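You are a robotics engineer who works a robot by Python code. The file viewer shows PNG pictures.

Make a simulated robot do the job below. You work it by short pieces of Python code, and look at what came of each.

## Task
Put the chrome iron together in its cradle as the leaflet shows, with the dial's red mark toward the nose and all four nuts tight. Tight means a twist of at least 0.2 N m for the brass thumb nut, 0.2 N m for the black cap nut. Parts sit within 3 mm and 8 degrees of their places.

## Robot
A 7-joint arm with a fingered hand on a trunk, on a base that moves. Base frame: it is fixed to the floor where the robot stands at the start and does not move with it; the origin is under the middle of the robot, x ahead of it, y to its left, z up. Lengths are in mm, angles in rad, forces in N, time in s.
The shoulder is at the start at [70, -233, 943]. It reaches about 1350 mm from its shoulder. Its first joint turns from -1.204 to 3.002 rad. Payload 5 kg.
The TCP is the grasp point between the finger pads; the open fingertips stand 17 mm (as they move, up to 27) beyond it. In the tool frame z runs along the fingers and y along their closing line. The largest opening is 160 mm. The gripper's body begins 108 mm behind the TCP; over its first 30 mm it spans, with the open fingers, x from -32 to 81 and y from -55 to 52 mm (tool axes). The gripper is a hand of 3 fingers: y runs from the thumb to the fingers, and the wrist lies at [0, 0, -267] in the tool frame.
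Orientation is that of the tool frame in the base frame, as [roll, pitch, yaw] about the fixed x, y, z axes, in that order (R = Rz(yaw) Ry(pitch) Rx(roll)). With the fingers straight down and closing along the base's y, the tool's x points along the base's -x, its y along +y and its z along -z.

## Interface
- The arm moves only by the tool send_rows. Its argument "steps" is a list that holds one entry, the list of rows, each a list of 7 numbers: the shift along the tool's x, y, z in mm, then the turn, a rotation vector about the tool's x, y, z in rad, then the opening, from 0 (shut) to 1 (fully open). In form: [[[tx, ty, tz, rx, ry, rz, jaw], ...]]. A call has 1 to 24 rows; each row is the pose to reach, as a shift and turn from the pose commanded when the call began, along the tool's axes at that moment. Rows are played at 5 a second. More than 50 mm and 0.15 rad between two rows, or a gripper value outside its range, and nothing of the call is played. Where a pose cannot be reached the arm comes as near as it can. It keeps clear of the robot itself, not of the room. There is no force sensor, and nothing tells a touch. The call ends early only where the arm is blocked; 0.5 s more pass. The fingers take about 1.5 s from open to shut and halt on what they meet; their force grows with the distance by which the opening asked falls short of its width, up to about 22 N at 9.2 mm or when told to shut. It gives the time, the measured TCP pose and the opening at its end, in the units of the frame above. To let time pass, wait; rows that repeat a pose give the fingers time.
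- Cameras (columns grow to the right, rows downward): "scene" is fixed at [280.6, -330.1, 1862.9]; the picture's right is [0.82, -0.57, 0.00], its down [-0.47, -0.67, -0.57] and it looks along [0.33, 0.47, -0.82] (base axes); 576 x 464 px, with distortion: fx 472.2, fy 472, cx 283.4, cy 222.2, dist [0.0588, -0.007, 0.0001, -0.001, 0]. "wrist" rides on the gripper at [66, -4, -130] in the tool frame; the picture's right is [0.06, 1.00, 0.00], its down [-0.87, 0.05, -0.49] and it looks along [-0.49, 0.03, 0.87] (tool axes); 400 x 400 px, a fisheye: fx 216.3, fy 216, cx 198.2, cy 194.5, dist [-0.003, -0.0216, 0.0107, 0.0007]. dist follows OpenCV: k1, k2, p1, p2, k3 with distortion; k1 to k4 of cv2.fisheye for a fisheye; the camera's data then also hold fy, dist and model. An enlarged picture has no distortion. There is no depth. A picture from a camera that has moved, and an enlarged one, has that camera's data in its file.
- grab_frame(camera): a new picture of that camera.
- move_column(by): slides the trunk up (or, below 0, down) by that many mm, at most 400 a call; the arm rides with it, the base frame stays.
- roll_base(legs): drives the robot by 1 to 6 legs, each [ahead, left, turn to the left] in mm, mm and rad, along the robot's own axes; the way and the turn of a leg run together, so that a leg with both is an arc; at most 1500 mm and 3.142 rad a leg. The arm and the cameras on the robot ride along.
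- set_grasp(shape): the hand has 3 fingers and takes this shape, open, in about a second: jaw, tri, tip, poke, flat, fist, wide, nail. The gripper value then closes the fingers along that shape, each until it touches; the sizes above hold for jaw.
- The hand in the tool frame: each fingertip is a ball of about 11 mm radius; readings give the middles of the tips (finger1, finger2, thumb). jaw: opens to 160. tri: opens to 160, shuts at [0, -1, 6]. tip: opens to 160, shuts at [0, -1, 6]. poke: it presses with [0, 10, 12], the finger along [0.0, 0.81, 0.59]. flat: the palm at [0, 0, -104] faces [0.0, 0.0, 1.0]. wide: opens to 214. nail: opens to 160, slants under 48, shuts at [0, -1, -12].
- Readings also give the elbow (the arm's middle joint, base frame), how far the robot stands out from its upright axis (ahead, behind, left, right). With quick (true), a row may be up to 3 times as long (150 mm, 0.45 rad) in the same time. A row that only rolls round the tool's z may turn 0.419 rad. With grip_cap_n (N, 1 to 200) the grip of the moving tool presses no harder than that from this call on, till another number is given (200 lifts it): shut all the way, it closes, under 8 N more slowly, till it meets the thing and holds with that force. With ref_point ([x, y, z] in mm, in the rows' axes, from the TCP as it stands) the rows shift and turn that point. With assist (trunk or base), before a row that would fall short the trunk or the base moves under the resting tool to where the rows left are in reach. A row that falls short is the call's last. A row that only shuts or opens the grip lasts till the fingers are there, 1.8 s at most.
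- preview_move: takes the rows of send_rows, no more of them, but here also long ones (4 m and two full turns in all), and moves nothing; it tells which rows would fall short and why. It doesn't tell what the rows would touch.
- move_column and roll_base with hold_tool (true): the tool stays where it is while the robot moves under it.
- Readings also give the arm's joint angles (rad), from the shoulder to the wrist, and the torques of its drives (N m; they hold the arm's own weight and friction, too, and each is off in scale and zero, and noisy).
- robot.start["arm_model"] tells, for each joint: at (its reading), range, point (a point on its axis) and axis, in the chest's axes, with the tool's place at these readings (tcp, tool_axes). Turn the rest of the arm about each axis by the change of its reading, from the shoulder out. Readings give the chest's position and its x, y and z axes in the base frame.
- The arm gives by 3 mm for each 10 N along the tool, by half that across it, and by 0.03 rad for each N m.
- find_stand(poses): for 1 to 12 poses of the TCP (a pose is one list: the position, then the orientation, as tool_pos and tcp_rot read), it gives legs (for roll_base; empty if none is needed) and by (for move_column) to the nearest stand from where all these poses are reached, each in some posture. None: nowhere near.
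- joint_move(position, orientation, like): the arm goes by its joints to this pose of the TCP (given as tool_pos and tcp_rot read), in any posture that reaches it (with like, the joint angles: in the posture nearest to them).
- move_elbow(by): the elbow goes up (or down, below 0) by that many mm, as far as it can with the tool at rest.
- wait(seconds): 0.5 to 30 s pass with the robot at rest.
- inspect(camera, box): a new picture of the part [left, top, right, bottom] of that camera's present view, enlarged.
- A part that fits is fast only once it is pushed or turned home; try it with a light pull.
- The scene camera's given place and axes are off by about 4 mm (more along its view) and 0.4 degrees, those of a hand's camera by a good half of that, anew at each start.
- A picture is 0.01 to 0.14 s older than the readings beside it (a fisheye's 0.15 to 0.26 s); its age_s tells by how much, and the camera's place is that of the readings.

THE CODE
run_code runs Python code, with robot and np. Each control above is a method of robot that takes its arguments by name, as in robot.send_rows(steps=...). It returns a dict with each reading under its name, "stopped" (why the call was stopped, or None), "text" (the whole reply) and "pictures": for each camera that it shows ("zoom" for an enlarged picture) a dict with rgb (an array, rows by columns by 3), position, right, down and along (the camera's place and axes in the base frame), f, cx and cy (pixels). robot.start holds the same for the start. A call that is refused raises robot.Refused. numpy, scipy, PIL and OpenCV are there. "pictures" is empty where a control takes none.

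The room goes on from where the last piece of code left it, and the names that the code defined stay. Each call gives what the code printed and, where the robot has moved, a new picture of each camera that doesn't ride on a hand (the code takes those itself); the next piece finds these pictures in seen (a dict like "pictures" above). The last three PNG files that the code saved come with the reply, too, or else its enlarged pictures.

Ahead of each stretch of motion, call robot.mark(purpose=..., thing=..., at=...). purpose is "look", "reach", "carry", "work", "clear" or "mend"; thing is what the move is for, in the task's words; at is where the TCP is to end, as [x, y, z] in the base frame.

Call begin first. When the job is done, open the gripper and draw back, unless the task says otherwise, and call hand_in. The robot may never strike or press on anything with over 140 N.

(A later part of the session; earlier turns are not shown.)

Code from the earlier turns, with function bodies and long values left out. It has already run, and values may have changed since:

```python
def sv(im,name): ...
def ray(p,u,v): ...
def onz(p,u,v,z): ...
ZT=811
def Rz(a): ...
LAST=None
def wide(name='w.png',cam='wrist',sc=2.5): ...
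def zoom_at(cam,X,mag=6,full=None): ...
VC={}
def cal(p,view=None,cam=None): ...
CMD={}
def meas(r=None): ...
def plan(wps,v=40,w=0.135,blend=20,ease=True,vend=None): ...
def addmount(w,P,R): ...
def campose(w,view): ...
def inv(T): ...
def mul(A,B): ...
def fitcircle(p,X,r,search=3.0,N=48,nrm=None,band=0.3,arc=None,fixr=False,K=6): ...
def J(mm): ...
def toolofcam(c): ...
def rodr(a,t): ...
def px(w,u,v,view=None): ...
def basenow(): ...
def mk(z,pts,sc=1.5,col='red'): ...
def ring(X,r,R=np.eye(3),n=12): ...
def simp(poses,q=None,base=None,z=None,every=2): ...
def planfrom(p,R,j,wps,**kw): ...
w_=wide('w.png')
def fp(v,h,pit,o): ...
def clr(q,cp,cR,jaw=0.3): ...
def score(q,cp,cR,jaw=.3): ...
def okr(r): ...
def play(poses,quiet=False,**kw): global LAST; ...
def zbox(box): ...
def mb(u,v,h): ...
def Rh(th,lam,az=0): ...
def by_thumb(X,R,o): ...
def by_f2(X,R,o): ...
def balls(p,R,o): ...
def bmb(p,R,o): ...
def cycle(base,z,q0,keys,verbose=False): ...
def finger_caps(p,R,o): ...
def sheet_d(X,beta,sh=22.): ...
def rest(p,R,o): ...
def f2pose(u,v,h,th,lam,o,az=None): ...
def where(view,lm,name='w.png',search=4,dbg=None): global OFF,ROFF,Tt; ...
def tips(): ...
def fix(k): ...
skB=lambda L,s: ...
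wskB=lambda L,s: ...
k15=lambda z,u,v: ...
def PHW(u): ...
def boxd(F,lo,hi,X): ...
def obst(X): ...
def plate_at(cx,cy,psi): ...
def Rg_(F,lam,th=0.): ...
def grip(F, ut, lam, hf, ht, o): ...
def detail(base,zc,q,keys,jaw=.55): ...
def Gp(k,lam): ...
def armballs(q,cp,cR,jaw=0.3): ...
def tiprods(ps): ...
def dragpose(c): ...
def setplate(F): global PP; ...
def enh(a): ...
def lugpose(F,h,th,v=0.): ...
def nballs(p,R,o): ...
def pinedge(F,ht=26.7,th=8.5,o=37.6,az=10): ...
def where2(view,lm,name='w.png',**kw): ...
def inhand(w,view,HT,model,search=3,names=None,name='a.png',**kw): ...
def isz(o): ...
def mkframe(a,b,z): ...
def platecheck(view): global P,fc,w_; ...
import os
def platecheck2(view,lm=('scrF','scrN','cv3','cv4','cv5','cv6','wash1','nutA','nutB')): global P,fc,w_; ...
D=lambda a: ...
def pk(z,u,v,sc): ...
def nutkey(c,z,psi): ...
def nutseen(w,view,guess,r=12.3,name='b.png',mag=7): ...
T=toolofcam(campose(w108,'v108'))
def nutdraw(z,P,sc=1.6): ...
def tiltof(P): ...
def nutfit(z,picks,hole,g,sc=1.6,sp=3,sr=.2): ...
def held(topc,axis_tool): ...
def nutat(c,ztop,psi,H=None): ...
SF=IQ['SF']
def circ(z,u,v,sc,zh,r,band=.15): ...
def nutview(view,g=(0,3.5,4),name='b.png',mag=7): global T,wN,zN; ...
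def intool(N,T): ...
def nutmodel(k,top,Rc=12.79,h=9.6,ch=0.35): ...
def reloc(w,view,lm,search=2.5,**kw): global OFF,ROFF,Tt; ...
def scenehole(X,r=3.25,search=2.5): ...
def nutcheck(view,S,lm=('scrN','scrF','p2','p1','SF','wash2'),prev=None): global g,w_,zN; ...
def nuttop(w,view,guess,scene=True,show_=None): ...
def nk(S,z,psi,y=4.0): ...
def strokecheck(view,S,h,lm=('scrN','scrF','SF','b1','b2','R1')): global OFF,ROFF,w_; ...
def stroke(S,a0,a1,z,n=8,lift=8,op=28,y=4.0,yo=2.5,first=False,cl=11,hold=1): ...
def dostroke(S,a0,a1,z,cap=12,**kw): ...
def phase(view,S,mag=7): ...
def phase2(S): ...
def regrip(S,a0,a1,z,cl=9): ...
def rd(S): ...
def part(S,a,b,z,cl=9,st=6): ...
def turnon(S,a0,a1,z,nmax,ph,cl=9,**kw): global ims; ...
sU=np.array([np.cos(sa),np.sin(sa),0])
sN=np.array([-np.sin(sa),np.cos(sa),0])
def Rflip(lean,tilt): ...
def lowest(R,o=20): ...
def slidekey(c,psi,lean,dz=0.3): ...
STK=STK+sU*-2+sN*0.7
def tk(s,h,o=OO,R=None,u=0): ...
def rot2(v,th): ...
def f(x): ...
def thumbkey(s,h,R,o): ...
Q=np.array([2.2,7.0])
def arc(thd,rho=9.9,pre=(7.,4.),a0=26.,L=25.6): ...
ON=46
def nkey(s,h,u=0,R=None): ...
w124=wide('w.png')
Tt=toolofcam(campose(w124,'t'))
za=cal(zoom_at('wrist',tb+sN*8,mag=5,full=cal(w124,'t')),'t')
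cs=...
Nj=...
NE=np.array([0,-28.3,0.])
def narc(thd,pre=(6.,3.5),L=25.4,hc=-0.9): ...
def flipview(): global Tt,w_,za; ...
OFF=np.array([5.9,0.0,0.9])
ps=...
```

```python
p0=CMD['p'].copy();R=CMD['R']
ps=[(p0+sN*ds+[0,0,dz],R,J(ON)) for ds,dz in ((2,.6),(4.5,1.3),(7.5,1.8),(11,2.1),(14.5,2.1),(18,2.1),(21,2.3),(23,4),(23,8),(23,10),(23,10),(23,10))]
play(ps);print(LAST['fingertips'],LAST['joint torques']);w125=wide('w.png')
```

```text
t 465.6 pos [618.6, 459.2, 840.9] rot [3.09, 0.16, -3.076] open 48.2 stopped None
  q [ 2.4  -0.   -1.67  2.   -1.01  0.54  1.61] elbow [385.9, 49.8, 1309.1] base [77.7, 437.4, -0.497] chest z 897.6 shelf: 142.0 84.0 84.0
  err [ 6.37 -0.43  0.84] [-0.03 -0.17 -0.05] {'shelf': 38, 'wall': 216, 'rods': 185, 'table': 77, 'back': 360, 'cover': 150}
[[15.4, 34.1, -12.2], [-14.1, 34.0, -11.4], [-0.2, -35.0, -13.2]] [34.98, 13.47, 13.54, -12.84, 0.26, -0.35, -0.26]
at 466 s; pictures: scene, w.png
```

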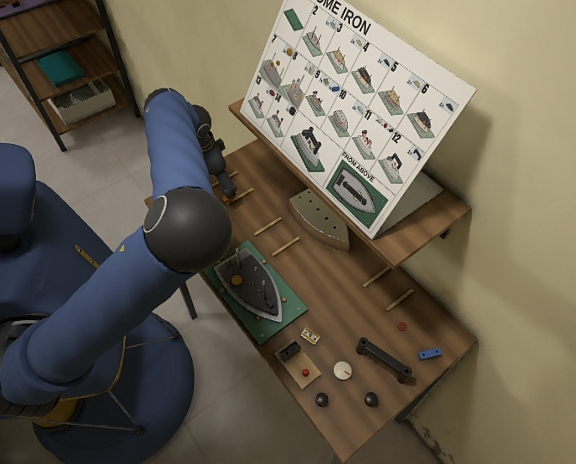

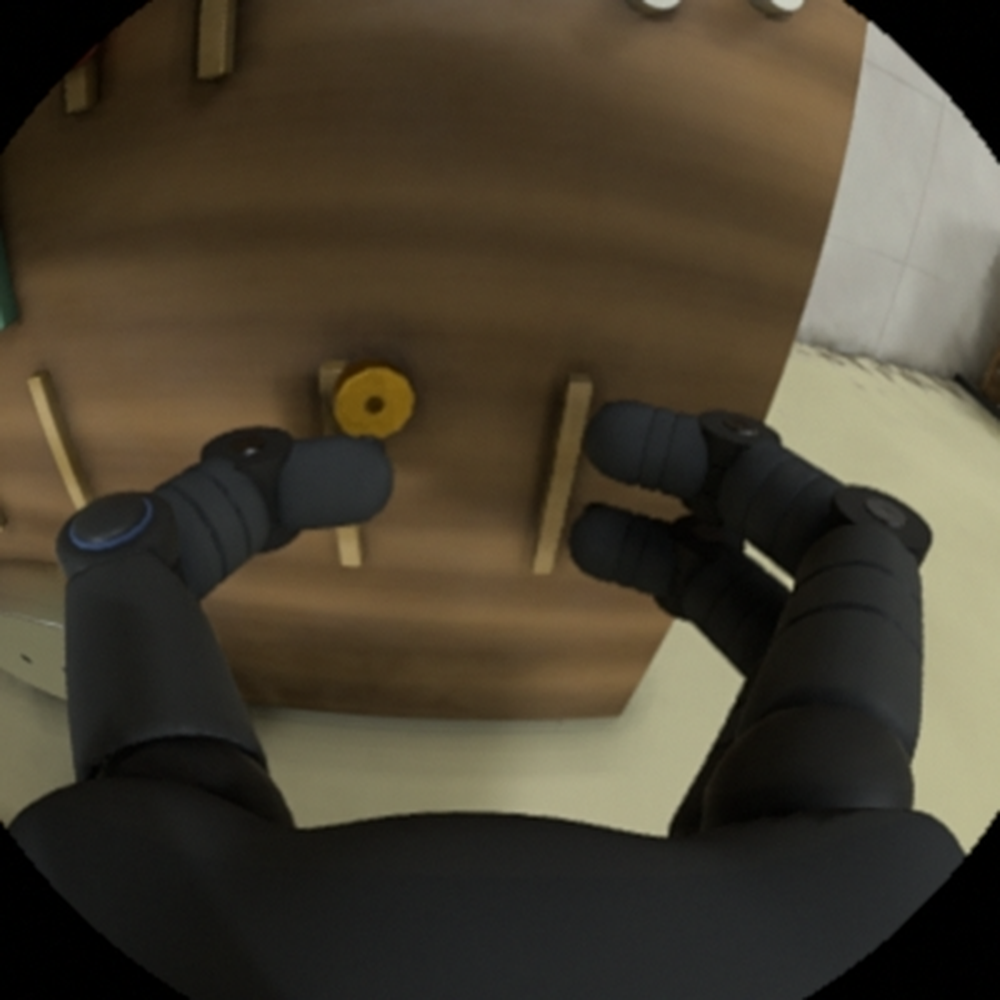

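```python
VC['t']=np.zeros(6);Tt=toolofcam(campose(w125,'t'));c=onz(*px(w125,374,404,'t'),814);print(c)
za=cal(zoom_at('wrist',c,mag=8,full=cal(w125,'t')),'t');sv(mk(za,[],sc=2.2),'b.png')
```

```text
[618.3  425.09 814.  ]
at 466 s; pictures: b.png
```

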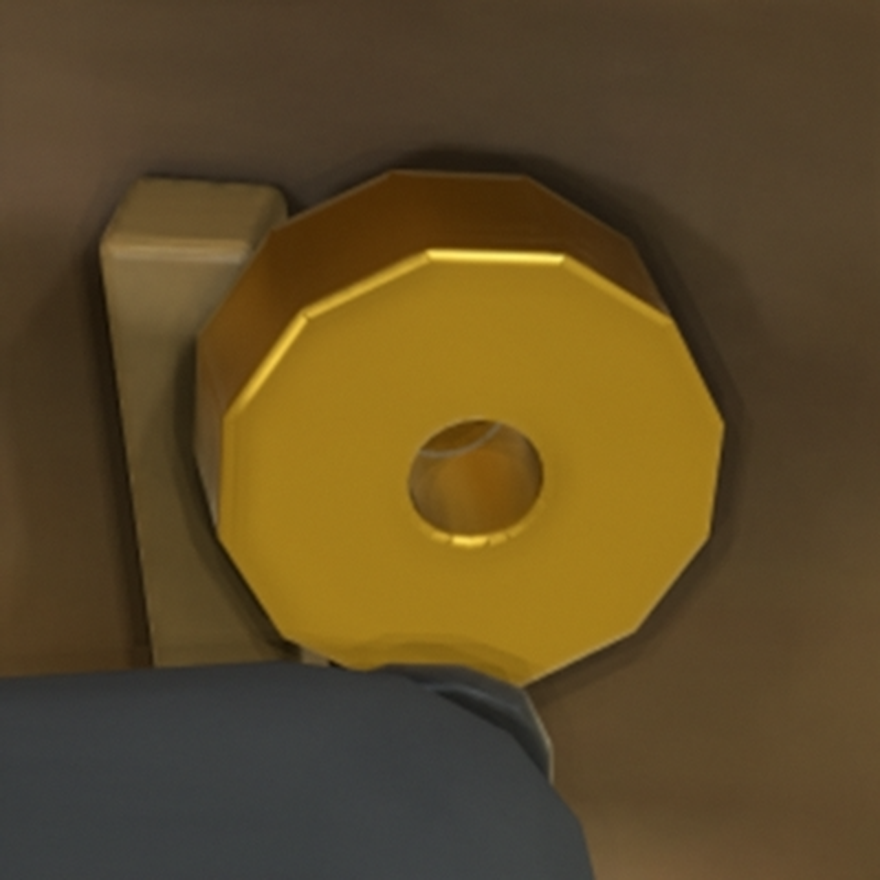

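```python
cs=[(566,254),(428,250),(302,316),(223,416),(219,536),(284,635),None,(523,686),(635,631),(708,536),(724,425),(672,321)]
Nk=nutfit(za,[(k,1)+c_ for k,c_ in enumerate(cs) if c_]+[(0,0,527,177),(1,0,393,171),(2,0,274,230),(3,0,198,336),(11,0,627,240)],None,(c,Rz(np.radians(170))),sc=2.2,sp=10,sr=.5)
print('nut u,s,h',(Nk[0]-STK)@sU,(Nk[0]-STK)@sN,Nk[0][2]-ZT,tiltof(Nk));sv(nutdraw(za,Nk,2),'b.png')
```

```text
fit n 16 res [1.4 0.9 3.3 2.3 1.9 1.1 1.2 0.4 0.1 1.3 0.7 0.9 0.4 1.8 2.3 2.7] sd [0.13 0.04 0.22] [0.23 0.24 0.12]
nut u,s,h -0.5852283922297362 20.171987070740773 13.23936096488876 [-1.07 18.67]
at 466 s; pictures: b.png
```

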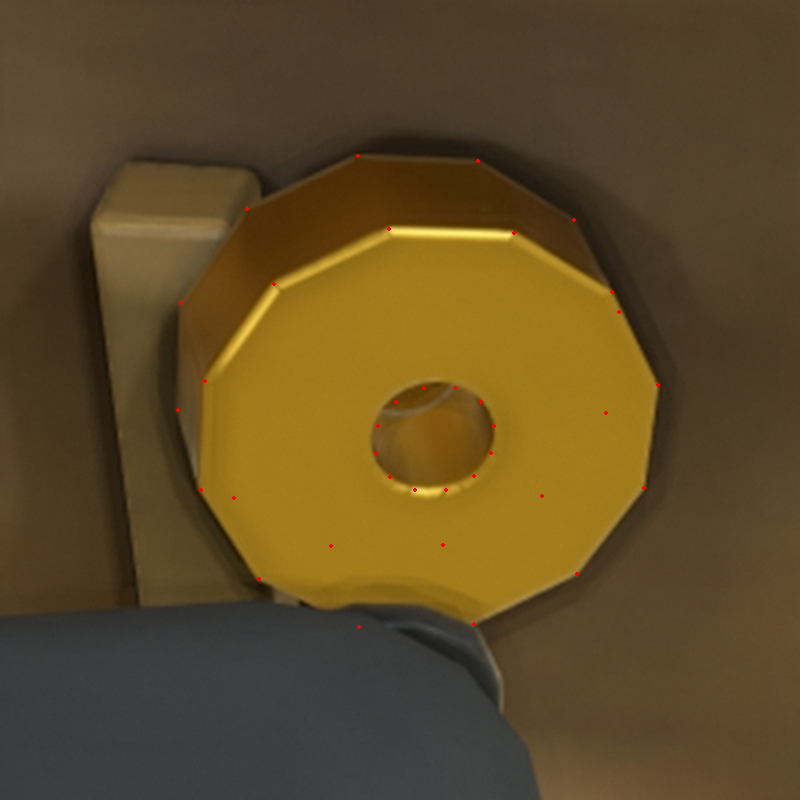

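```python
OFF=np.array([6.0,0.0,0.6])
Rp=rodr([np.cos(np.radians(140)),np.sin(np.radians(140)),0],0)@D(-130)
Rp=Rp@rodr([0,1,0],np.radians(-9));print(Rp[:,2])
dv=np.array([np.cos(np.radians(140)),np.sin(np.radians(140)),0]);cN=Nk[0]*[1,1,0]+[0,0,ZT]-sN*1.5
def pkey(d,h): return fix((cN+dv*(d-12.5)+[0,0,h]-Rp@NE,Rp))+(J(ON),)
ps=plan([pkey(-9,28),pkey(-7,11)+(7,),pkey(0,10)+(5,),pkey(12,9.2)+(5,),pkey(42,9.0)+(7,),pkey(38,22)+(8,)],v=12)
simp(ps,every=0)
play(ps+[ps[-1]]*2);print(LAST['fingertips'],LAST['joint torques']);w126=wide('w.png')
```

```text
[ 0.1   0.12 -0.99]
worst {'shelf': 31, 'wall': 187, 'rods': 138, 'table': 45, 'back': 354, 'cover': 105, 'm': 26}
t 470.1 pos [579.0, 457.1, 820.6] rot [3.14, 0.157, -2.271] open 48.0 stopped None
  q [ 2.42  0.04 -1.71  2.1  -0.87  0.55  0.9 ] elbow [368.0, 32.2, 1319.4] base [77.7, 437.4, -0.497] chest z 898.9 shelf: 158.0 108.0 108.0
  err [ 6.08 -1.54 -0.42] [ 0.05  0.07 -0.1 ] {'shelf': 62, 'wall': 216, 'rods': 163, 'table': 60, 'back': 356, 'cover': 147}
[[15.4, 34.1, -12.2], [-14.1, 34.0, -11.4], [-0.2, -35.0, -13.2]] [33.75, 11.95, 14.12, -12.59, 0.33, -0.37, -0.11]
at 470 s; pictures: scene, w.png
```

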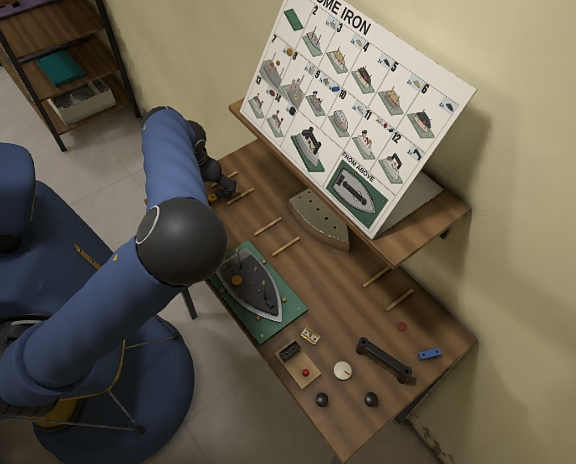

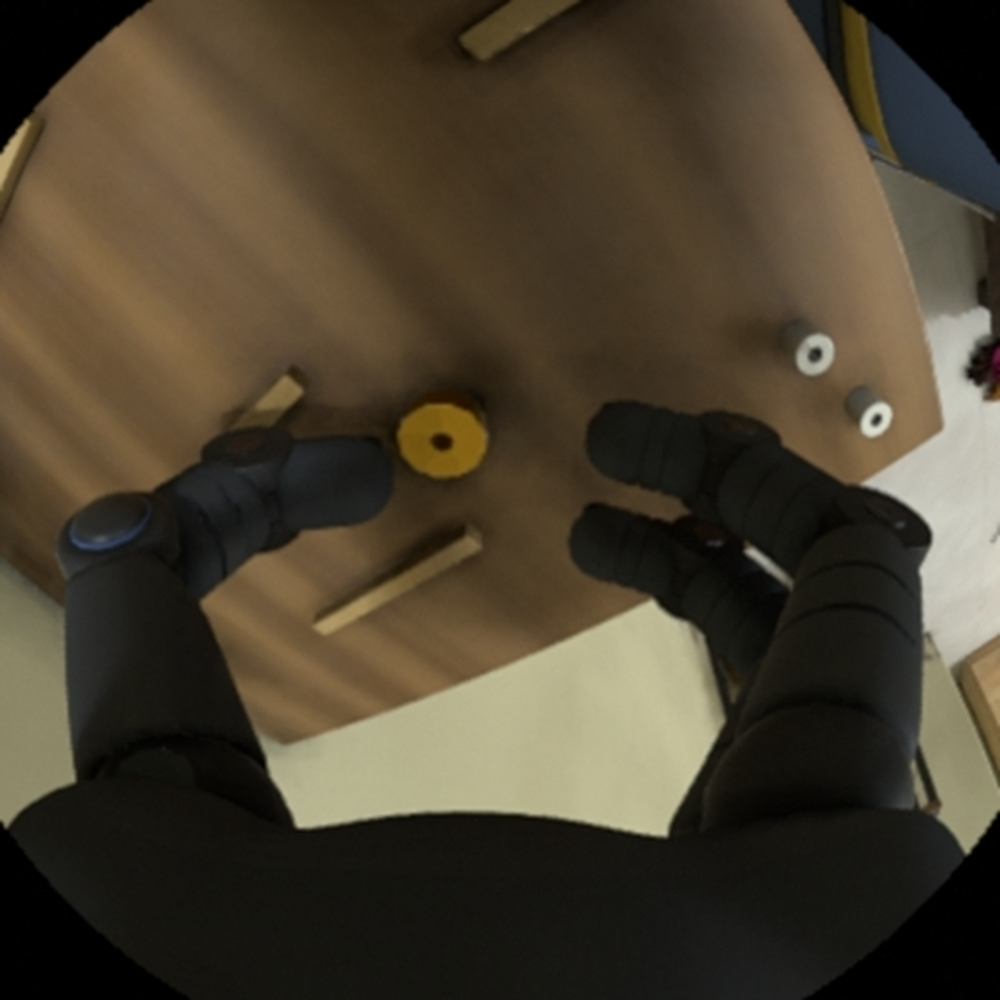

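```python
w126=where('v126',['b1','b2']);os.remove('w.png');os.remove('dbg.png');fc=cal(w126,'v126')
c=onz(*px(w126,441,441,'v126'),811.45);z=cal(zoom_at('wrist',c,mag=8,full=fc),'v126');f=fitcircle(z,c,3.35,search=2,band=.2);nC=onz(z,*f['uv'],811.45);print(nC,f['r'],f['res'])
SFc=SF+[-.4,.3,0]
for psi in (-130,-100):
  keys=[meas(),(nC+[0,0,40],D(psi)),(nC+[0,0,4],D(psi)),(nC+[-30,-80,40],D(psi+20)),(SFc+[-10,90,115],D(-50)),(SFc+[0,0,110],D(-40)),(SFc+[0,0,5],D(-40)),(SFc+[0,0,5],D(10)),(SFc+[0,0,5],D(-75))]
  print(psi,cycle(basenow(),898,np.array(LAST['joint angles']),keys,verbose=True)[0])
```

```text
loc v126 ['b1', 'b2'] res [0.2 0.1] world corr [ 0.06  0.45 -0.28] [-0.01 -0.01  0.16] sd [0.66 0.89 1.19]
true-cmd [ 4.75 -1.62 -0.09] [0.06 0.03 0.07]
[587.49 449.1  811.45] 3.341770472188847 0.14609852147950633
[ 2.49 -0.03 -1.75  1.96 -0.95  0.76  0.78] {'shelf': 29, 'wall': 204, 'rods': 180, 'table': 89, 'back': 347, 'cover': 150, 'm': 22} [ 356.   83. 1340.]
[ 2.45 -0.05 -1.77  1.98 -0.94  0.69  0.81] {'shelf': 39, 'wall': 204, 'rods': 172, 'table': 53, 'back': 353, 'cover': 137, 'm': 21} [ 376.   83. 1324.]
[ 2.53  0.11 -1.82  2.09 -0.91  0.75  0.4 ] {'shelf': 49, 'wall': 226, 'rods': 96, 'table': 89, 'back': 331, 'cover': 139, 'm': 36} [ 306.   21. 1353.]
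[ 2.76  0.25 -2.01  2.04 -0.86  0.97 -0.87] {'shelf': 56, 'wall': 251, 'rods': 78, 'table': 198, 'back': 289, 'cover': 221, 'm': 20} [ 170.    3. 1406.]
[ 2.79  0.3  -2.18  2.04 -0.87  0.96 -1.22] {'shelf': 47, 'wall': 240, 'rods': 73, 'table': 193, 'back': 280, 'cover': 215, 'm': 17} [ 143.  -20. 1404.]
[ 2.66  0.3  -2.18  2.15 -0.81  0.75 -1.12] {'shelf': 61, 'wall': 240, 'rods': 3, 'table': 88, 'back': 296, 'cover': 149, 'm': 30} [ 197.  -50. 1374.]
[ 2.72  0.27 -2.26  2.15 -0.71  0.77 -1.97] {'shelf': 61, 'wall': 226, 'rods': 6, 'table': 88, 'back': 292, 'cover': 175, 'm': 24} [ 186.  -23. 1390.]
[ 2.63  0.32 -2.13  2.15 -0.87  0.74 -0.53] {'shelf': 61, 'wall': 234, 'rods': 26, 'table': 88, 'back': 298, 'cover': 135, 'm': 34} [ 205.  -67. 1361.]
-130 {'shelf': 29, 'wall': 204, 'rods': 0, 'table': 53, 'back': 280, 'cover': 132, 'm': 17}
[ 2.53 -0.04 -1.8   1.96 -0.88  0.77  0.28] {'shelf': 29, 'wall': 189, 'rods': 174, 'table': 89, 'back': 343, 'cover': 161, 'm': 22} [ 341.   95. 1353.]
[ 2.49 -0.06 -1.81  1.99 -0.86  0.71  0.3 ] {'shelf': 39, 'wall': 189, 'rods': 166, 'table': 53, 'back': 349, 'cover': 148, 'm': 20} [ 361.   95. 1339.]
[ 2.58  0.09 -1.87  2.09 -0.83  0.76 -0.1 ] {'shelf': 49, 'wall': 222, 'rods': 103, 'table': 89, 'back': 326, 'cover': 147, 'm': 35} [ 291.   36. 1368.]
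[ 2.77  0.24 -2.03  2.04 -0.85  0.97 -0.86] {'shelf': 56, 'wall': 251, 'rods': 78, 'table': 198, 'back': 288, 'cover': 221, 'm': 19} [ 167.    7. 1408.]
[ 2.8   0.3  -2.19  2.04 -0.85  0.96 -1.21] {'shelf': 47, 'wall': 240, 'rods': 73, 'table': 193, 'back': 279, 'cover': 215, 'm': 16} [ 141.  -16. 1406.]
[ 2.67  0.3  -2.2   2.15 -0.79  0.76 -1.12] {'shelf': 61, 'wall': 240, 'rods': 3, 'table': 88, 'back': 295, 'cover': 149, 'm': 29} [ 195.  -45. 1377.]
[ 2.73  0.26 -2.27  2.16 -0.69  0.77 -1.97] {'shelf': 61, 'wall': 226, 'rods': 6, 'table': 88, 'back': 292, 'cover': 175, 'm': 24} [ 185.  -18. 1393.]
[ 2.64  0.32 -2.15  2.15 -0.86  0.75 -0.52] {'shelf': 61, 'wall': 234, 'rods': 26, 'table': 88, 'back': 298, 'cover': 135, 'm': 33} [ 203.  -63. 1364.]
-100 {'shelf': 29, 'wall': 189, 'rods': 0, 'table': 53, 'back': 279, 'cover': 135, 'm': 16}
at 470 s; pictures: 1774_zoom.png, 1775_zoom.png, 1776_zoom.png
```

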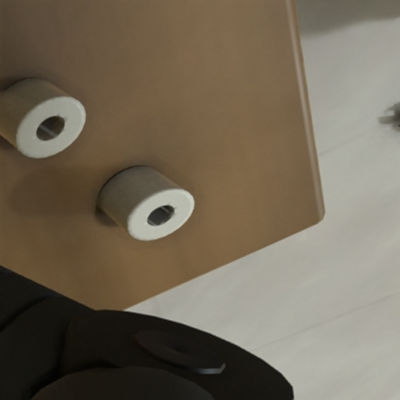

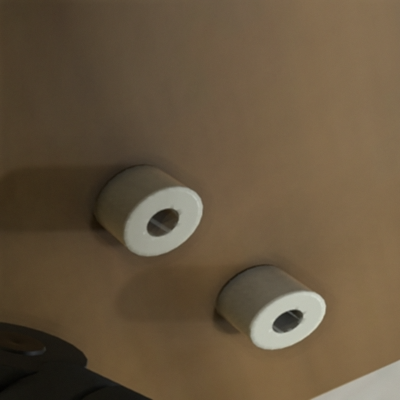

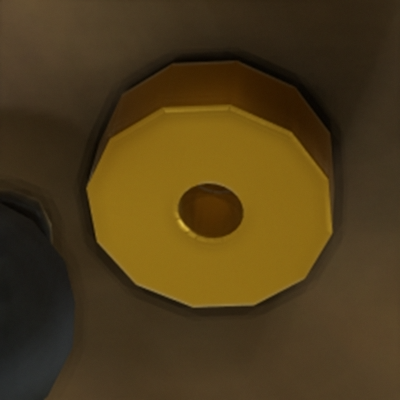

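```python
robot.mark(purpose='reach',thing='brass thumb nut',at=[590,448,816])
OFF=np.array([5.6,-1.0,0.2]);ROFF=np.eye(3)
k=fix(nutkey(nC,850,-112));play(plan([k+(None,)],v=15),quiet=True)
r=robot.set_grasp(shape='tri');LAST=r;CMD['jaw']=1.
k=fix(nutkey(nC,ZT+15.8+24,-105))
ps=plan([k+(J(42),)],v=15);play(ps+[ps[-1]]*2)
def nuthover(view,nC,lm=()):
    global Tt,w_,zN
    w_=wide('w.png');os.remove('w.png');addmount(w_,*meas());VC[view]=np.zeros(6);Tt=toolofcam(campose(w_,view))
    zN=cal(zoom_at('wrist',nC,mag=8,full=cal(w_,view)),view);f=fitcircle(zN,nC,3.35,search=3,band=.2);C=onz(zN,*f['uv'],nC[2]-.2)
    sv(mk(zN,ring(C,3.35)+ring(C,12.6,n=24),sc=2),'b.png');print('in tool',Tt[1].T@(C-Tt[0]),'true-cmd',Tt[0]-CMD['p'],f['r'],f['res']);return C
C=nuthover('v127',nC)
```

```text
t 474.6 pos [590.4, 449.8, 840.3] rot [3.138, 0.0, -1.835] open 47.4 stopped None
  q [ 2.51 -0.04 -1.78  1.97 -0.89  0.75  0.38] elbow [354.1, 93.4, 1349.1] base [77.7, 437.4, -0.497] chest z 899.1 shelf: 133.0 74.0 74.0
  err [5.62 0.47 1.08] [ 0.05  0.2  -0.14] {'shelf': 28, 'wall': 183, 'rods': 172, 'table': 80, 'back': 352, 'cover': 150}
in tool [ 0.61  2.99 29.64] true-cmd [6.05 0.49 1.67] 3.3834061703885014 0.15024368099680582
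at 475 s; pictures: scene, b.png
```

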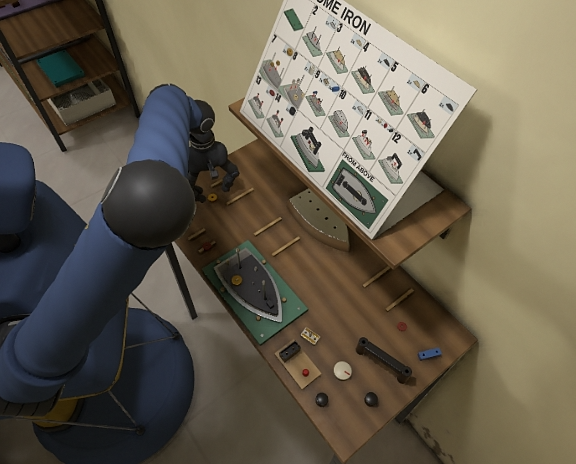

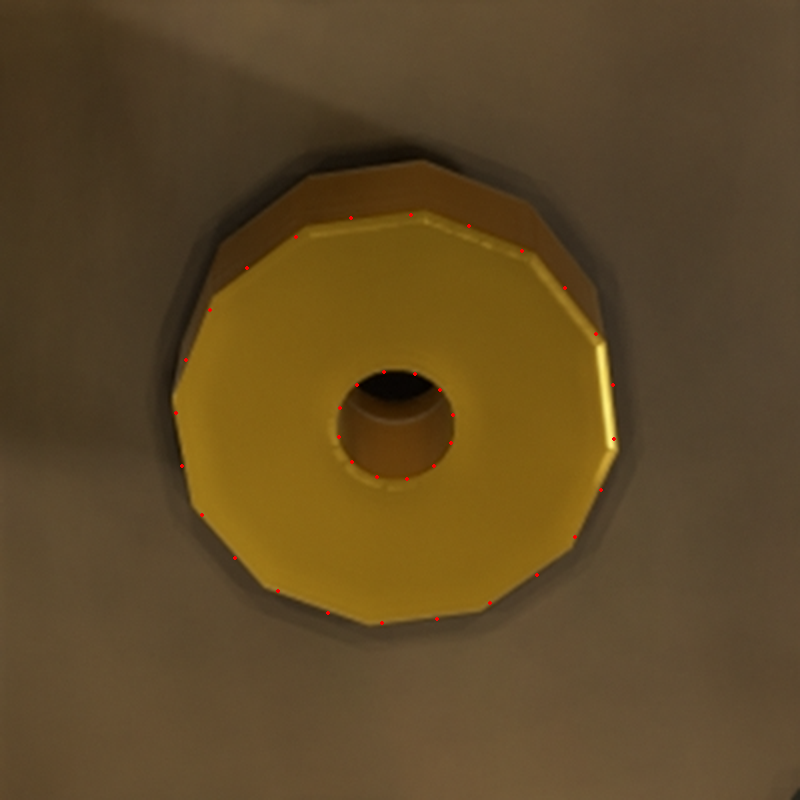

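```python
cs=[(423,212),(303,228),(213,297),(174,397),(193,507),(265,586),(372,626),(484,611),(573,548),(618,452),(605,343),(535,255)]
Np=nutfit(zN,[(k,1,u,v) for k,(u,v) in enumerate(cs)],None,(C,Rz(np.radians(-110))),sc=2,sp=10,sr=1e-4);t_=Tt[1].T@(Np[0]-Tt[0]);print(t_)
assert 27<t_[2]<31
p=CMD['p']+Tt[1]@[t_[0],t_[1]-3.3,t_[2]-2.8];R=CMD['R']
ps=plan([(p+[0,0,9],None,J(36)),(p,None,J(31),4)],v=14)
play(ps+[(p,R,J(31)),(p,R,J(24)),(p,R,J(17))]+[(p,R,J(12))]*4,grip_cap_n=8);print(LAST['fingertips'])
robot.mark(purpose='carry',thing='brass thumb nut',at=[558,178,855])
ps=plan([(p+[0,0,8],None,None,6),(p+[-25,-55,24],D(-92),None,14)]);play(ps+[ps[-1]]*2);print(LAST['fingertips'])
z128=nutview('v128',g=(0,4.3,5));T128=T
```

```text
fit n 12 res [1.5 2.1 0.8 3.3 0.5 1.6 1.3 2.1 1.  1.4 0.7 1. ] sd [0.03 0.11 0.26] [0.01 0.01 0.09]
[ 0.98  3.02 28.35]
t 477.2 pos [590.7, 447.5, 817.2] rot [3.138, 0.002, -1.835] open 22.4 stopped None
  q [ 2.49 -0.05 -1.8   1.99 -0.87  0.71  0.4 ] elbow [367.3, 89.4, 1339.2] base [77.7, 437.4, -0.497] chest z 898.7 shelf: 127.0 82.0 82.0
  err [ 5.88 -0.84  3.53] [ 0.16  0.17 -0.14] {'shelf': 35, 'wall': 185, 'rods': 165, 'table': 56, 'back': 354, 'cover': 141}
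[[15.0, 17.8, 4.9], [-14.6, 18.9, 5.1], [0.2, -19.1, 2.2]]
t 479.5 pos [565.4, 391.3, 839.4] rot [-3.14, -0.002, -1.607] open 11.0 stopped None
  q [ 2.54  0.06 -1.83  2.08 -0.86  0.73  0.14] elbow [319.5, 49.2, 1358.8] base [77.7, 437.4, -0.497] chest z 898.5 shelf: 157.0 91.0 91.0
  err [ 5.58 -2.04  1.73] [-0.12 -0.09 -0.07] {'shelf': 44, 'wall': 211, 'rods': 115, 'table': 79, 'back': 339, 'cover': 139}
[[14.5, 17.0, 7.2], [-15.6, 16.0, 6.6], [0.4, -18.8, 4.9]]
at 479 s; pictures: scene, b.png
```

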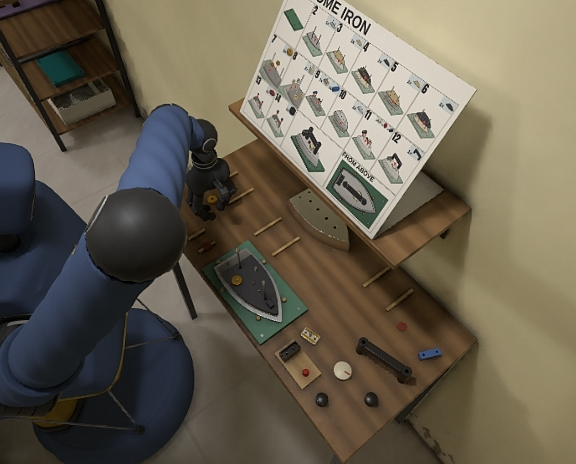

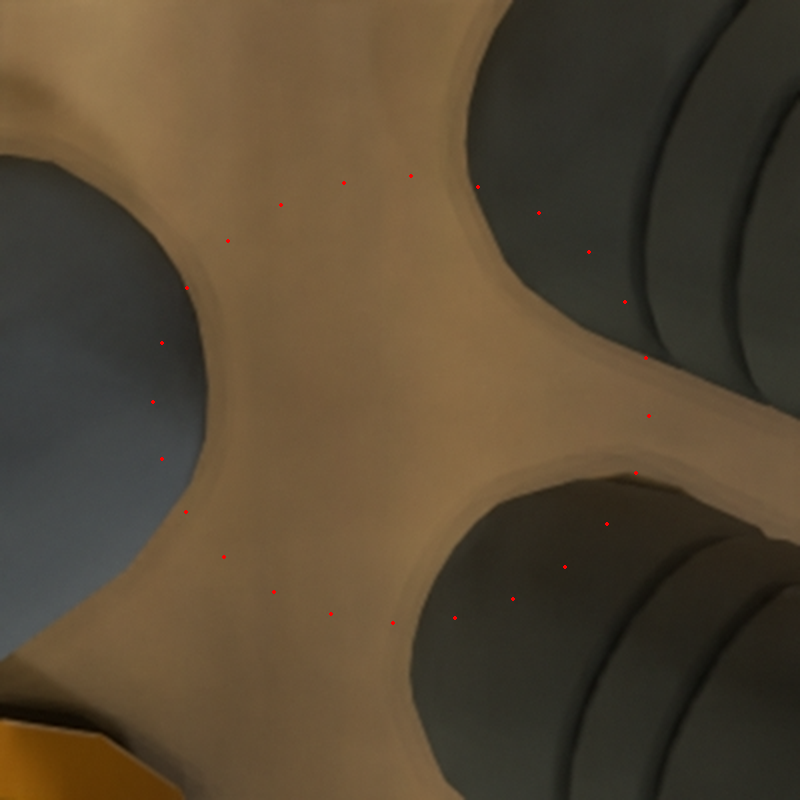

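```python
w128=wide('w.png');fc=cal(w128,'v128')
z=cal(zoom_at('wrist',nC,mag=7,full=fc),'v128');sv(mk(z,ring(nC,3.35),sc=2),'b.png')
```

```text
at 479 s; pictures: w.png, b.png
```

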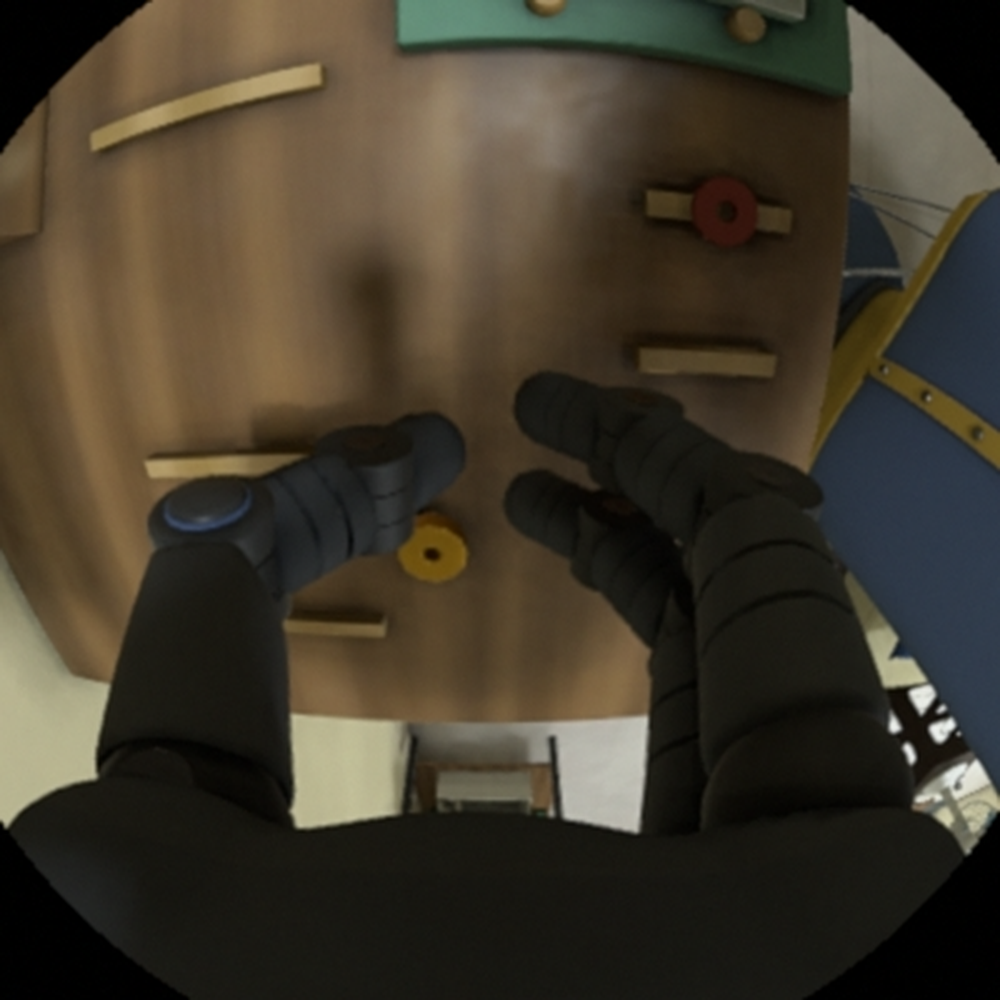

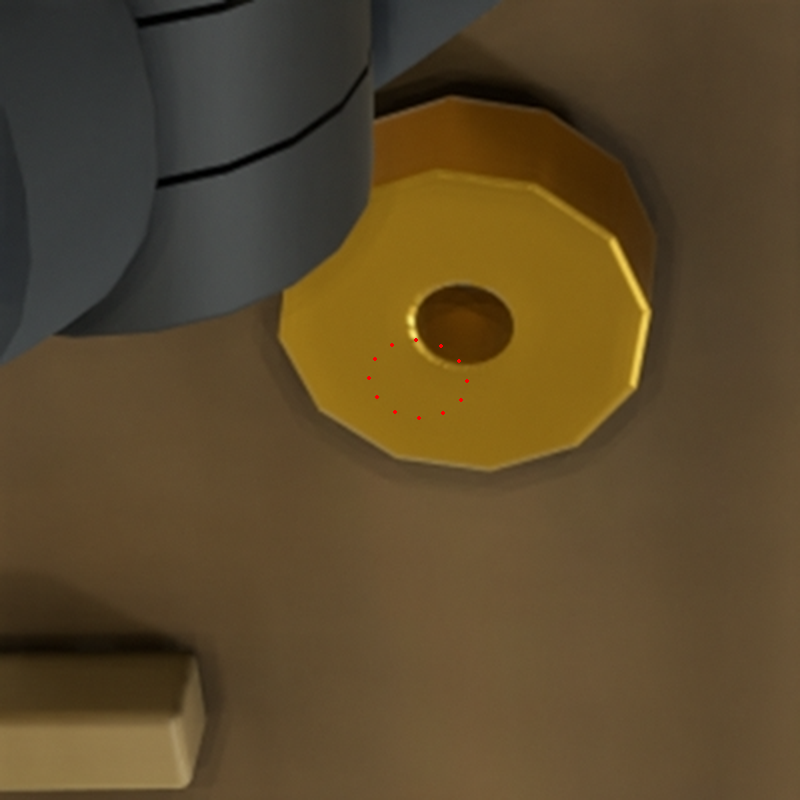

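```python
f=fitcircle(z,onz(*pk(z,465,324,2),811.25),3.35,search=1,band=.2);nC=onz(z,*f['uv'],811.25);print(nC)
robot.mark(purpose='mend',thing='brass thumb nut',at=[588,444,816])
OFF=T[0]-CMD['p'];print(OFF);OFF[2]=0.8
k=fix(nutkey(nC,ZT+17.2,-95));p,R=k[0]-k[1]@[0,.3,0],k[1]
ps=plan([(p+[-3,-10,24],R,J(38)),(p+[0,0,14],R,J(38),8),(p,R,J(32),4)],v=16)
play(ps+[(p,R,J(26)),(p,R,J(17))]+[(p,R,J(12))]*3+[(p-[0,0,d],R,J(12)) for d in (1,2,2.6,2.6,2.6)],grip_cap_n=8);print(LAST['fingertips'])
z129=nutview('v129',g=(0,4.3,5));T129=T
```

```text
[584.21 444.55 811.25]
[ 5.63 -1.01  1.59]
t 484.3 pos [588.3, 444.6, 817.3] rot [3.138, -0.001, -1.661] open 16.7 stopped None
  q [ 2.51 -0.05 -1.81  2.   -0.84  0.72  0.23] elbow [359.5, 92.3, 1345.1] base [77.7, 437.4, -0.497] chest z 898.2 shelf: 130.0 83.0 83.0
  err [ 6.43 -0.68  3.88] [-0.04  0.21 -0.17] {'shelf': 36, 'wall': 186, 'rods': 163, 'table': 57, 'back': 351, 'cover': 148}
[[14.8, 18.4, 6.1], [-15.8, 16.6, 6.5], [0.2, -18.1, 3.9]]
at 484 s; pictures: scene, b.png
```

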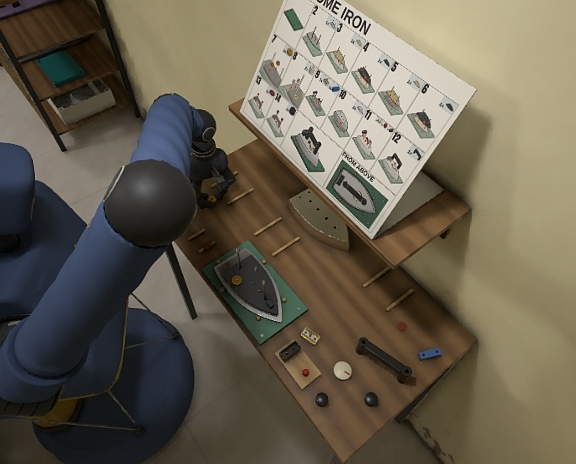

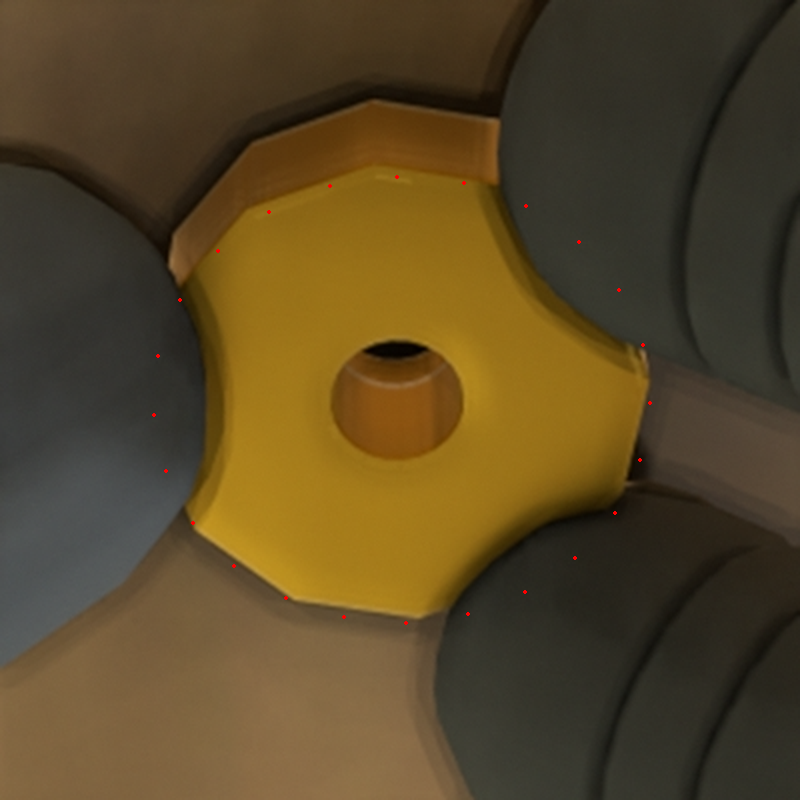

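```python
robot.mark(purpose='carry',thing='brass thumb nut',at=[558,178,855])
p=CMD['p']
ps=plan([(p+[0,0,10],None,None,5),(p+[-22,-55,24],D(-85),None,14)]);play(ps+[ps[-1]]*2);print(LAST['fingertips'])
z130=nutview('v130',g=(0,4.3,5));T130=T
```

```text
t 486.5 pos [566.6, 389.8, 838.6] rot [3.141, 0.004, -1.486] open 15.6 stopped None
  q [ 2.55  0.06 -1.85  2.08 -0.83  0.74  0.02] elbow [314.3, 51.6, 1363.4] base [77.7, 437.4, -0.497] chest z 899.6 shelf: 154.0 88.0 88.0
  err [ 6.73 -0.48  1.18] [ 0.23  0.05 -0.14] {'shelf': 42, 'wall': 209, 'rods': 115, 'table': 78, 'back': 338, 'cover': 140}
[[14.8, 18.4, 6.1], [-15.8, 16.6, 6.5], [0.2, -18.1, 3.9]]
at 487 s; pictures: scene, b.png
```

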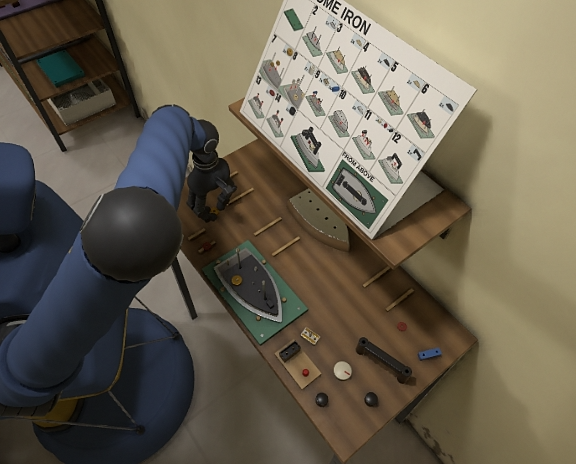

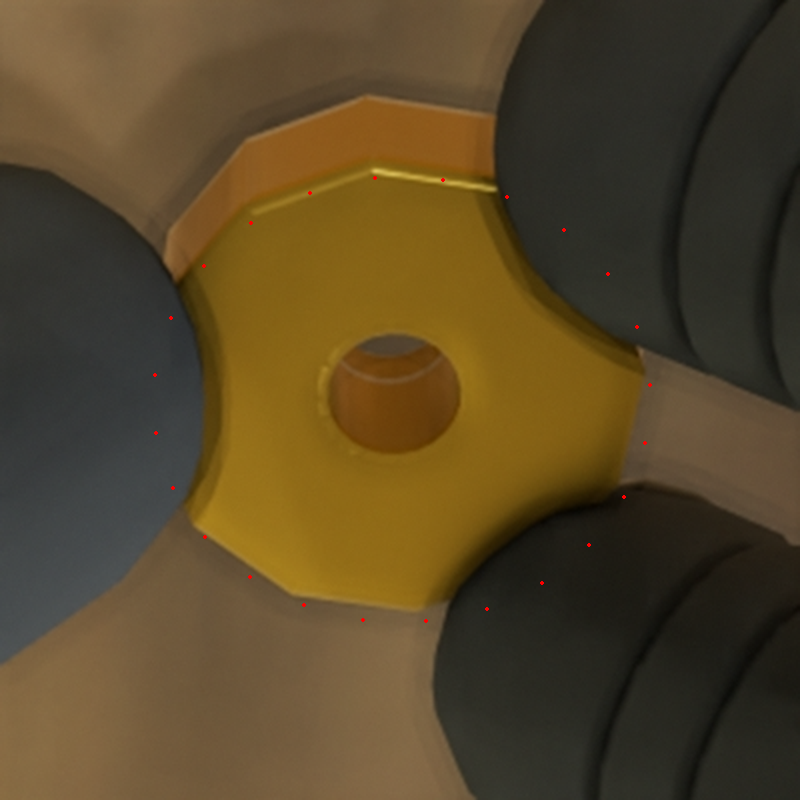

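```python
pks=[(1,1,371,165),(2,1,249,208),(5,1,195,525),(6,1,295,594),(7,1,422,609),(9,1,619,486),(1,0,367,96),(2,0,247,138),(3,0,168,231)]
N=nutfit(z130,pks,(394,394),(T[0]+T[1]@[0,4.3,5],Rz(np.radians(-105))),sc=2,sp=np.array([3,3,1]),sr=.2);intool(N,T);HN1=mul(inv(T),N);HN=held(HN1[0],np.degrees(HN1[1][:2,2]))
OFF=np.array([6.0,-1.0,0.3])
k1=fix(nutat(np.array([566,305.]),846,-45));k2=fix(nutat(np.array([569,235.]),869,-15));k3=fix(nutat(SFc,SFc[2]+11.5+9,-15))
ps1=plan([k1+(None,)],v=22);ps2=planfrom(k1[0],k1[1],CMD['jaw'],[k2+(None,),k3+(None,)],v=18)
simp(ps1+ps2,every=3);print(tiprods(ps2))
play(ps1+[ps1[-1]]*2);print(LAST['fingertips'])
z131=nutview('v131',g=(0,4.3,5));sv(nutdraw(z131,mul(T,HN1),2),'b.png')
```

```text
fit n 10 res [1.7 2.7 0.8 0.5 3.1 1.8 0.6 0.8 0.8 2.7] sd [0.02 0.12 0.25] [0.3  0.29 0.13]
tilt [-1.51  0.76] in tool [-0.16  4.09  6.37] axis in tool [-1.09  1.55]
0 [560. 383. 839.] [ 2.56  0.07 -1.85  2.09 -0.83  0.74 -0.04] {'shelf': 47, 'wall': 225, 'rods': 110, 'table': 76, 'back': 337, 'cover': 149, 'm': 32} [ 312.   43. 1363.]
3 [562. 343. 846.] [ 2.6   0.11 -1.93  2.1  -0.79  0.77 -0.45] {'shelf': 42, 'wall': 229, 'rods': 82, 'table': 83, 'back': 328, 'cover': 145, 'm': 37} [ 286.   28. 1373.]
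6 [563. 309. 852.] [ 2.63  0.14 -2.    2.11 -0.77  0.8  -0.8 ] {'shelf': 38, 'wall': 225, 'rods': 39, 'table': 88, 'back': 321, 'cover': 148, 'm': 33} [ 265.   20. 1381.]
9 [564. 269. 865.] [ 2.68  0.17 -2.08  2.11 -0.75  0.83 -1.17] {'shelf': 40, 'wall': 216, 'rods': 7, 'table': 102, 'back': 312, 'cover': 162, 'm': 28} [ 234.   14. 1392.]
12 [560. 221. 874.] [ 2.73  0.21 -2.16  2.12 -0.74  0.84 -1.47] {'shelf': 47, 'wall': 217, 'rods': 13, 'table': 110, 'back': 302, 'cover': 177, 'm': 24} [ 204.    2. 1399.]
15 [551. 180. 872.] [ 2.74  0.26 -2.22  2.14 -0.76  0.83 -1.54] {'shelf': 58, 'wall': 228, 'rods': 16, 'table': 108, 'back': 296, 'cover': 182, 'm': 22} [ 184.  -18. 1397.]
worst {'shelf': 38, 'wall': 213, 'rods': -8, 'table': 76, 'back': 296, 'cover': 145, 'm': 22}
0
t 488.4 pos [569.1, 307.9, 851.6] rot [3.119, 0.021, -0.783] open 13.7 stopped None
  q [ 2.63  0.14 -2.    2.1  -0.77  0.8  -0.81] elbow [265.7, 24.1, 1383.3] base [77.7, 437.4, -0.497] chest z 898.7 shelf: 153.0 81.0 81.0
  err [ 5.89 -0.92 -0.35] [ 0.26 -0.1   0.13] {'shelf': 34, 'wall': 222, 'rods': 30, 'table': 89, 'back': 321, 'cover': 140}
[[15.4, 16.6, 6.3], [-15.1, 16.2, 6.6], [0.2, -18.1, 3.9]]
at 488 s; pictures: scene, b.png
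```

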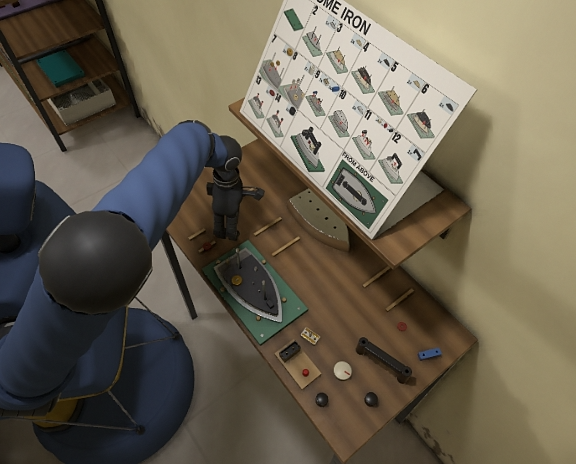

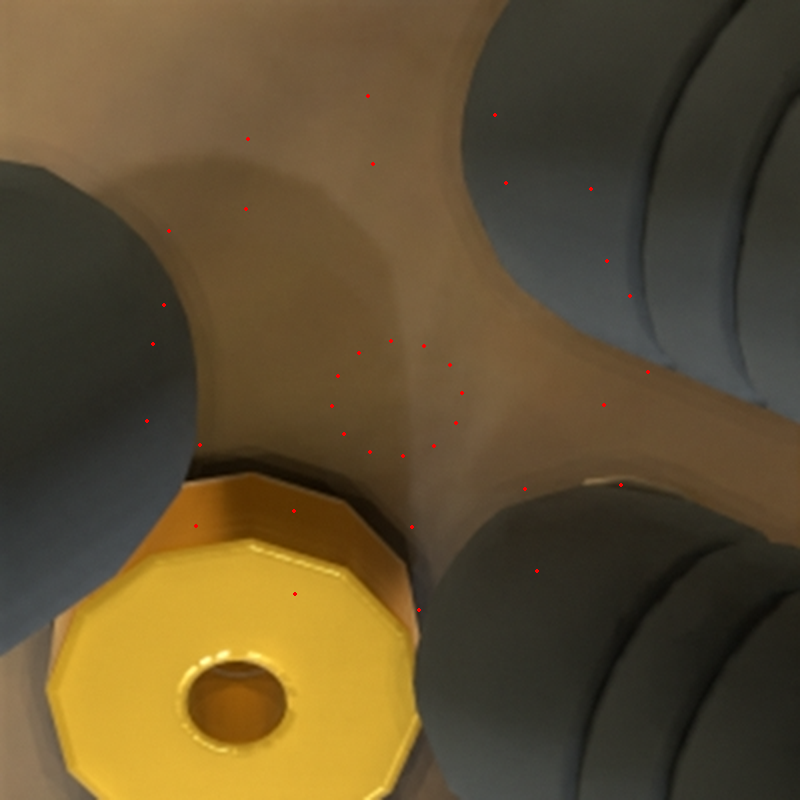

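```python
w131=where('v131',['wash2','b1','b2','SF','R1']);fc=cal(w131,'v131');os.remove('dbg.png')
z=cal(z131,'v131');c=onz(*pk(z,238,702,2),811.25);z=cal(zoom_at('wrist',c,mag=8,full=fc),'v131');f=fitcircle(z,c,3.35,search=2,band=.2);nC=onz(z,*f['uv'],811.25);print(nC)
for u,v in ((250,448),(345,480)): print(ray(*px(w124,u,v,'t')))
```

```text
loc v131 ['b1', 'b2', 'SF'] res [0.1 0.1 0. ] world corr [ 0.59  0.99 -0.59] [ 0.03 -0.03 -0.06] sd [1.05 0.92 0.26]
true-cmd [ 6.08  0.76 -1.15] [ 0.23 -0.02  0.2 ]
[542.27 340.57 811.25]
(array([535.63, 389.03, 935.09]), array([ 0.56, -0.33, -0.76]))
(array([535.63, 389.03, 935.09]), array([ 0.62, -0.16, -0.77]))
at 488 s; pictures: w.png
```

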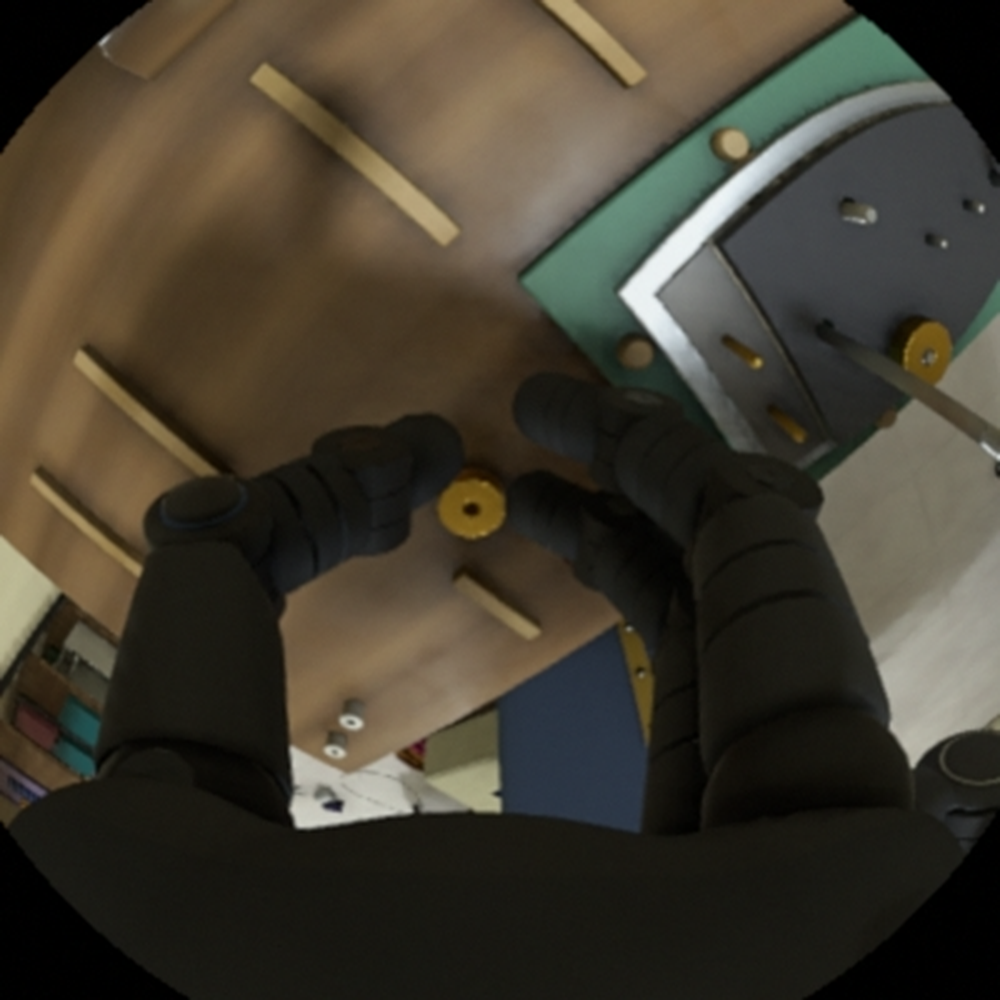

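```python
robot.mark(purpose='mend',thing='brass thumb nut',at=[542,341,806])
OFF=np.array([6.0,0.0,0.0]);ROFF=np.eye(3)
play(plan([fix((np.array([546,362,850.]),D(3)))+(J(40),)],v=25),quiet=True)
LAST=robot.set_grasp(shape='nail');CMD['jaw']=1.
ps=[(CMD['p'],CMD['R'],J(140)),(CMD['p'],CMD['R'],J(118)),(CMD['p'],CMD['R'],J(96))];play(ps,quiet=True)
k=fix((np.r_[nC[:2],ZT+32]-D(3)@[0,2,0],D(3)))
ps=plan([k+(J(36),)],v=10);play(ps+[ps[-1]]*2);print(LAST['fingertips'])
C=nuthover('v132',nC+[0,0,.2])
```

```text
t 496.3 pos [543.0, 341.9, 831.8] rot [-3.14, -0.001, 0.046] open 36.7 stopped None
  q [ 2.69  0.1  -2.01  2.17 -0.63  0.74 -1.49] elbow [249.9, 57.1, 1399.3] base [77.7, 437.4, -0.497] chest z 898.3 shelf: 180.0 116.0 116.0
  err [ 6.83 -0.67  0.18] [ 0.09 -0.05 -0.36] {'shelf': 70, 'wall': 231, 'rods': 55, 'table': 72, 'back': 317, 'cover': 177}
[[14.2, 27.6, -12.4], [-15.1, 27.7, -11.2], [0.2, -30.3, -11.8]]
in tool [-2.04  3.76 22.02] true-cmd [5.81 0.53 1.66] 3.8915055935216984 1.2324643682662928
at 496 s; pictures: scene, b.png
```

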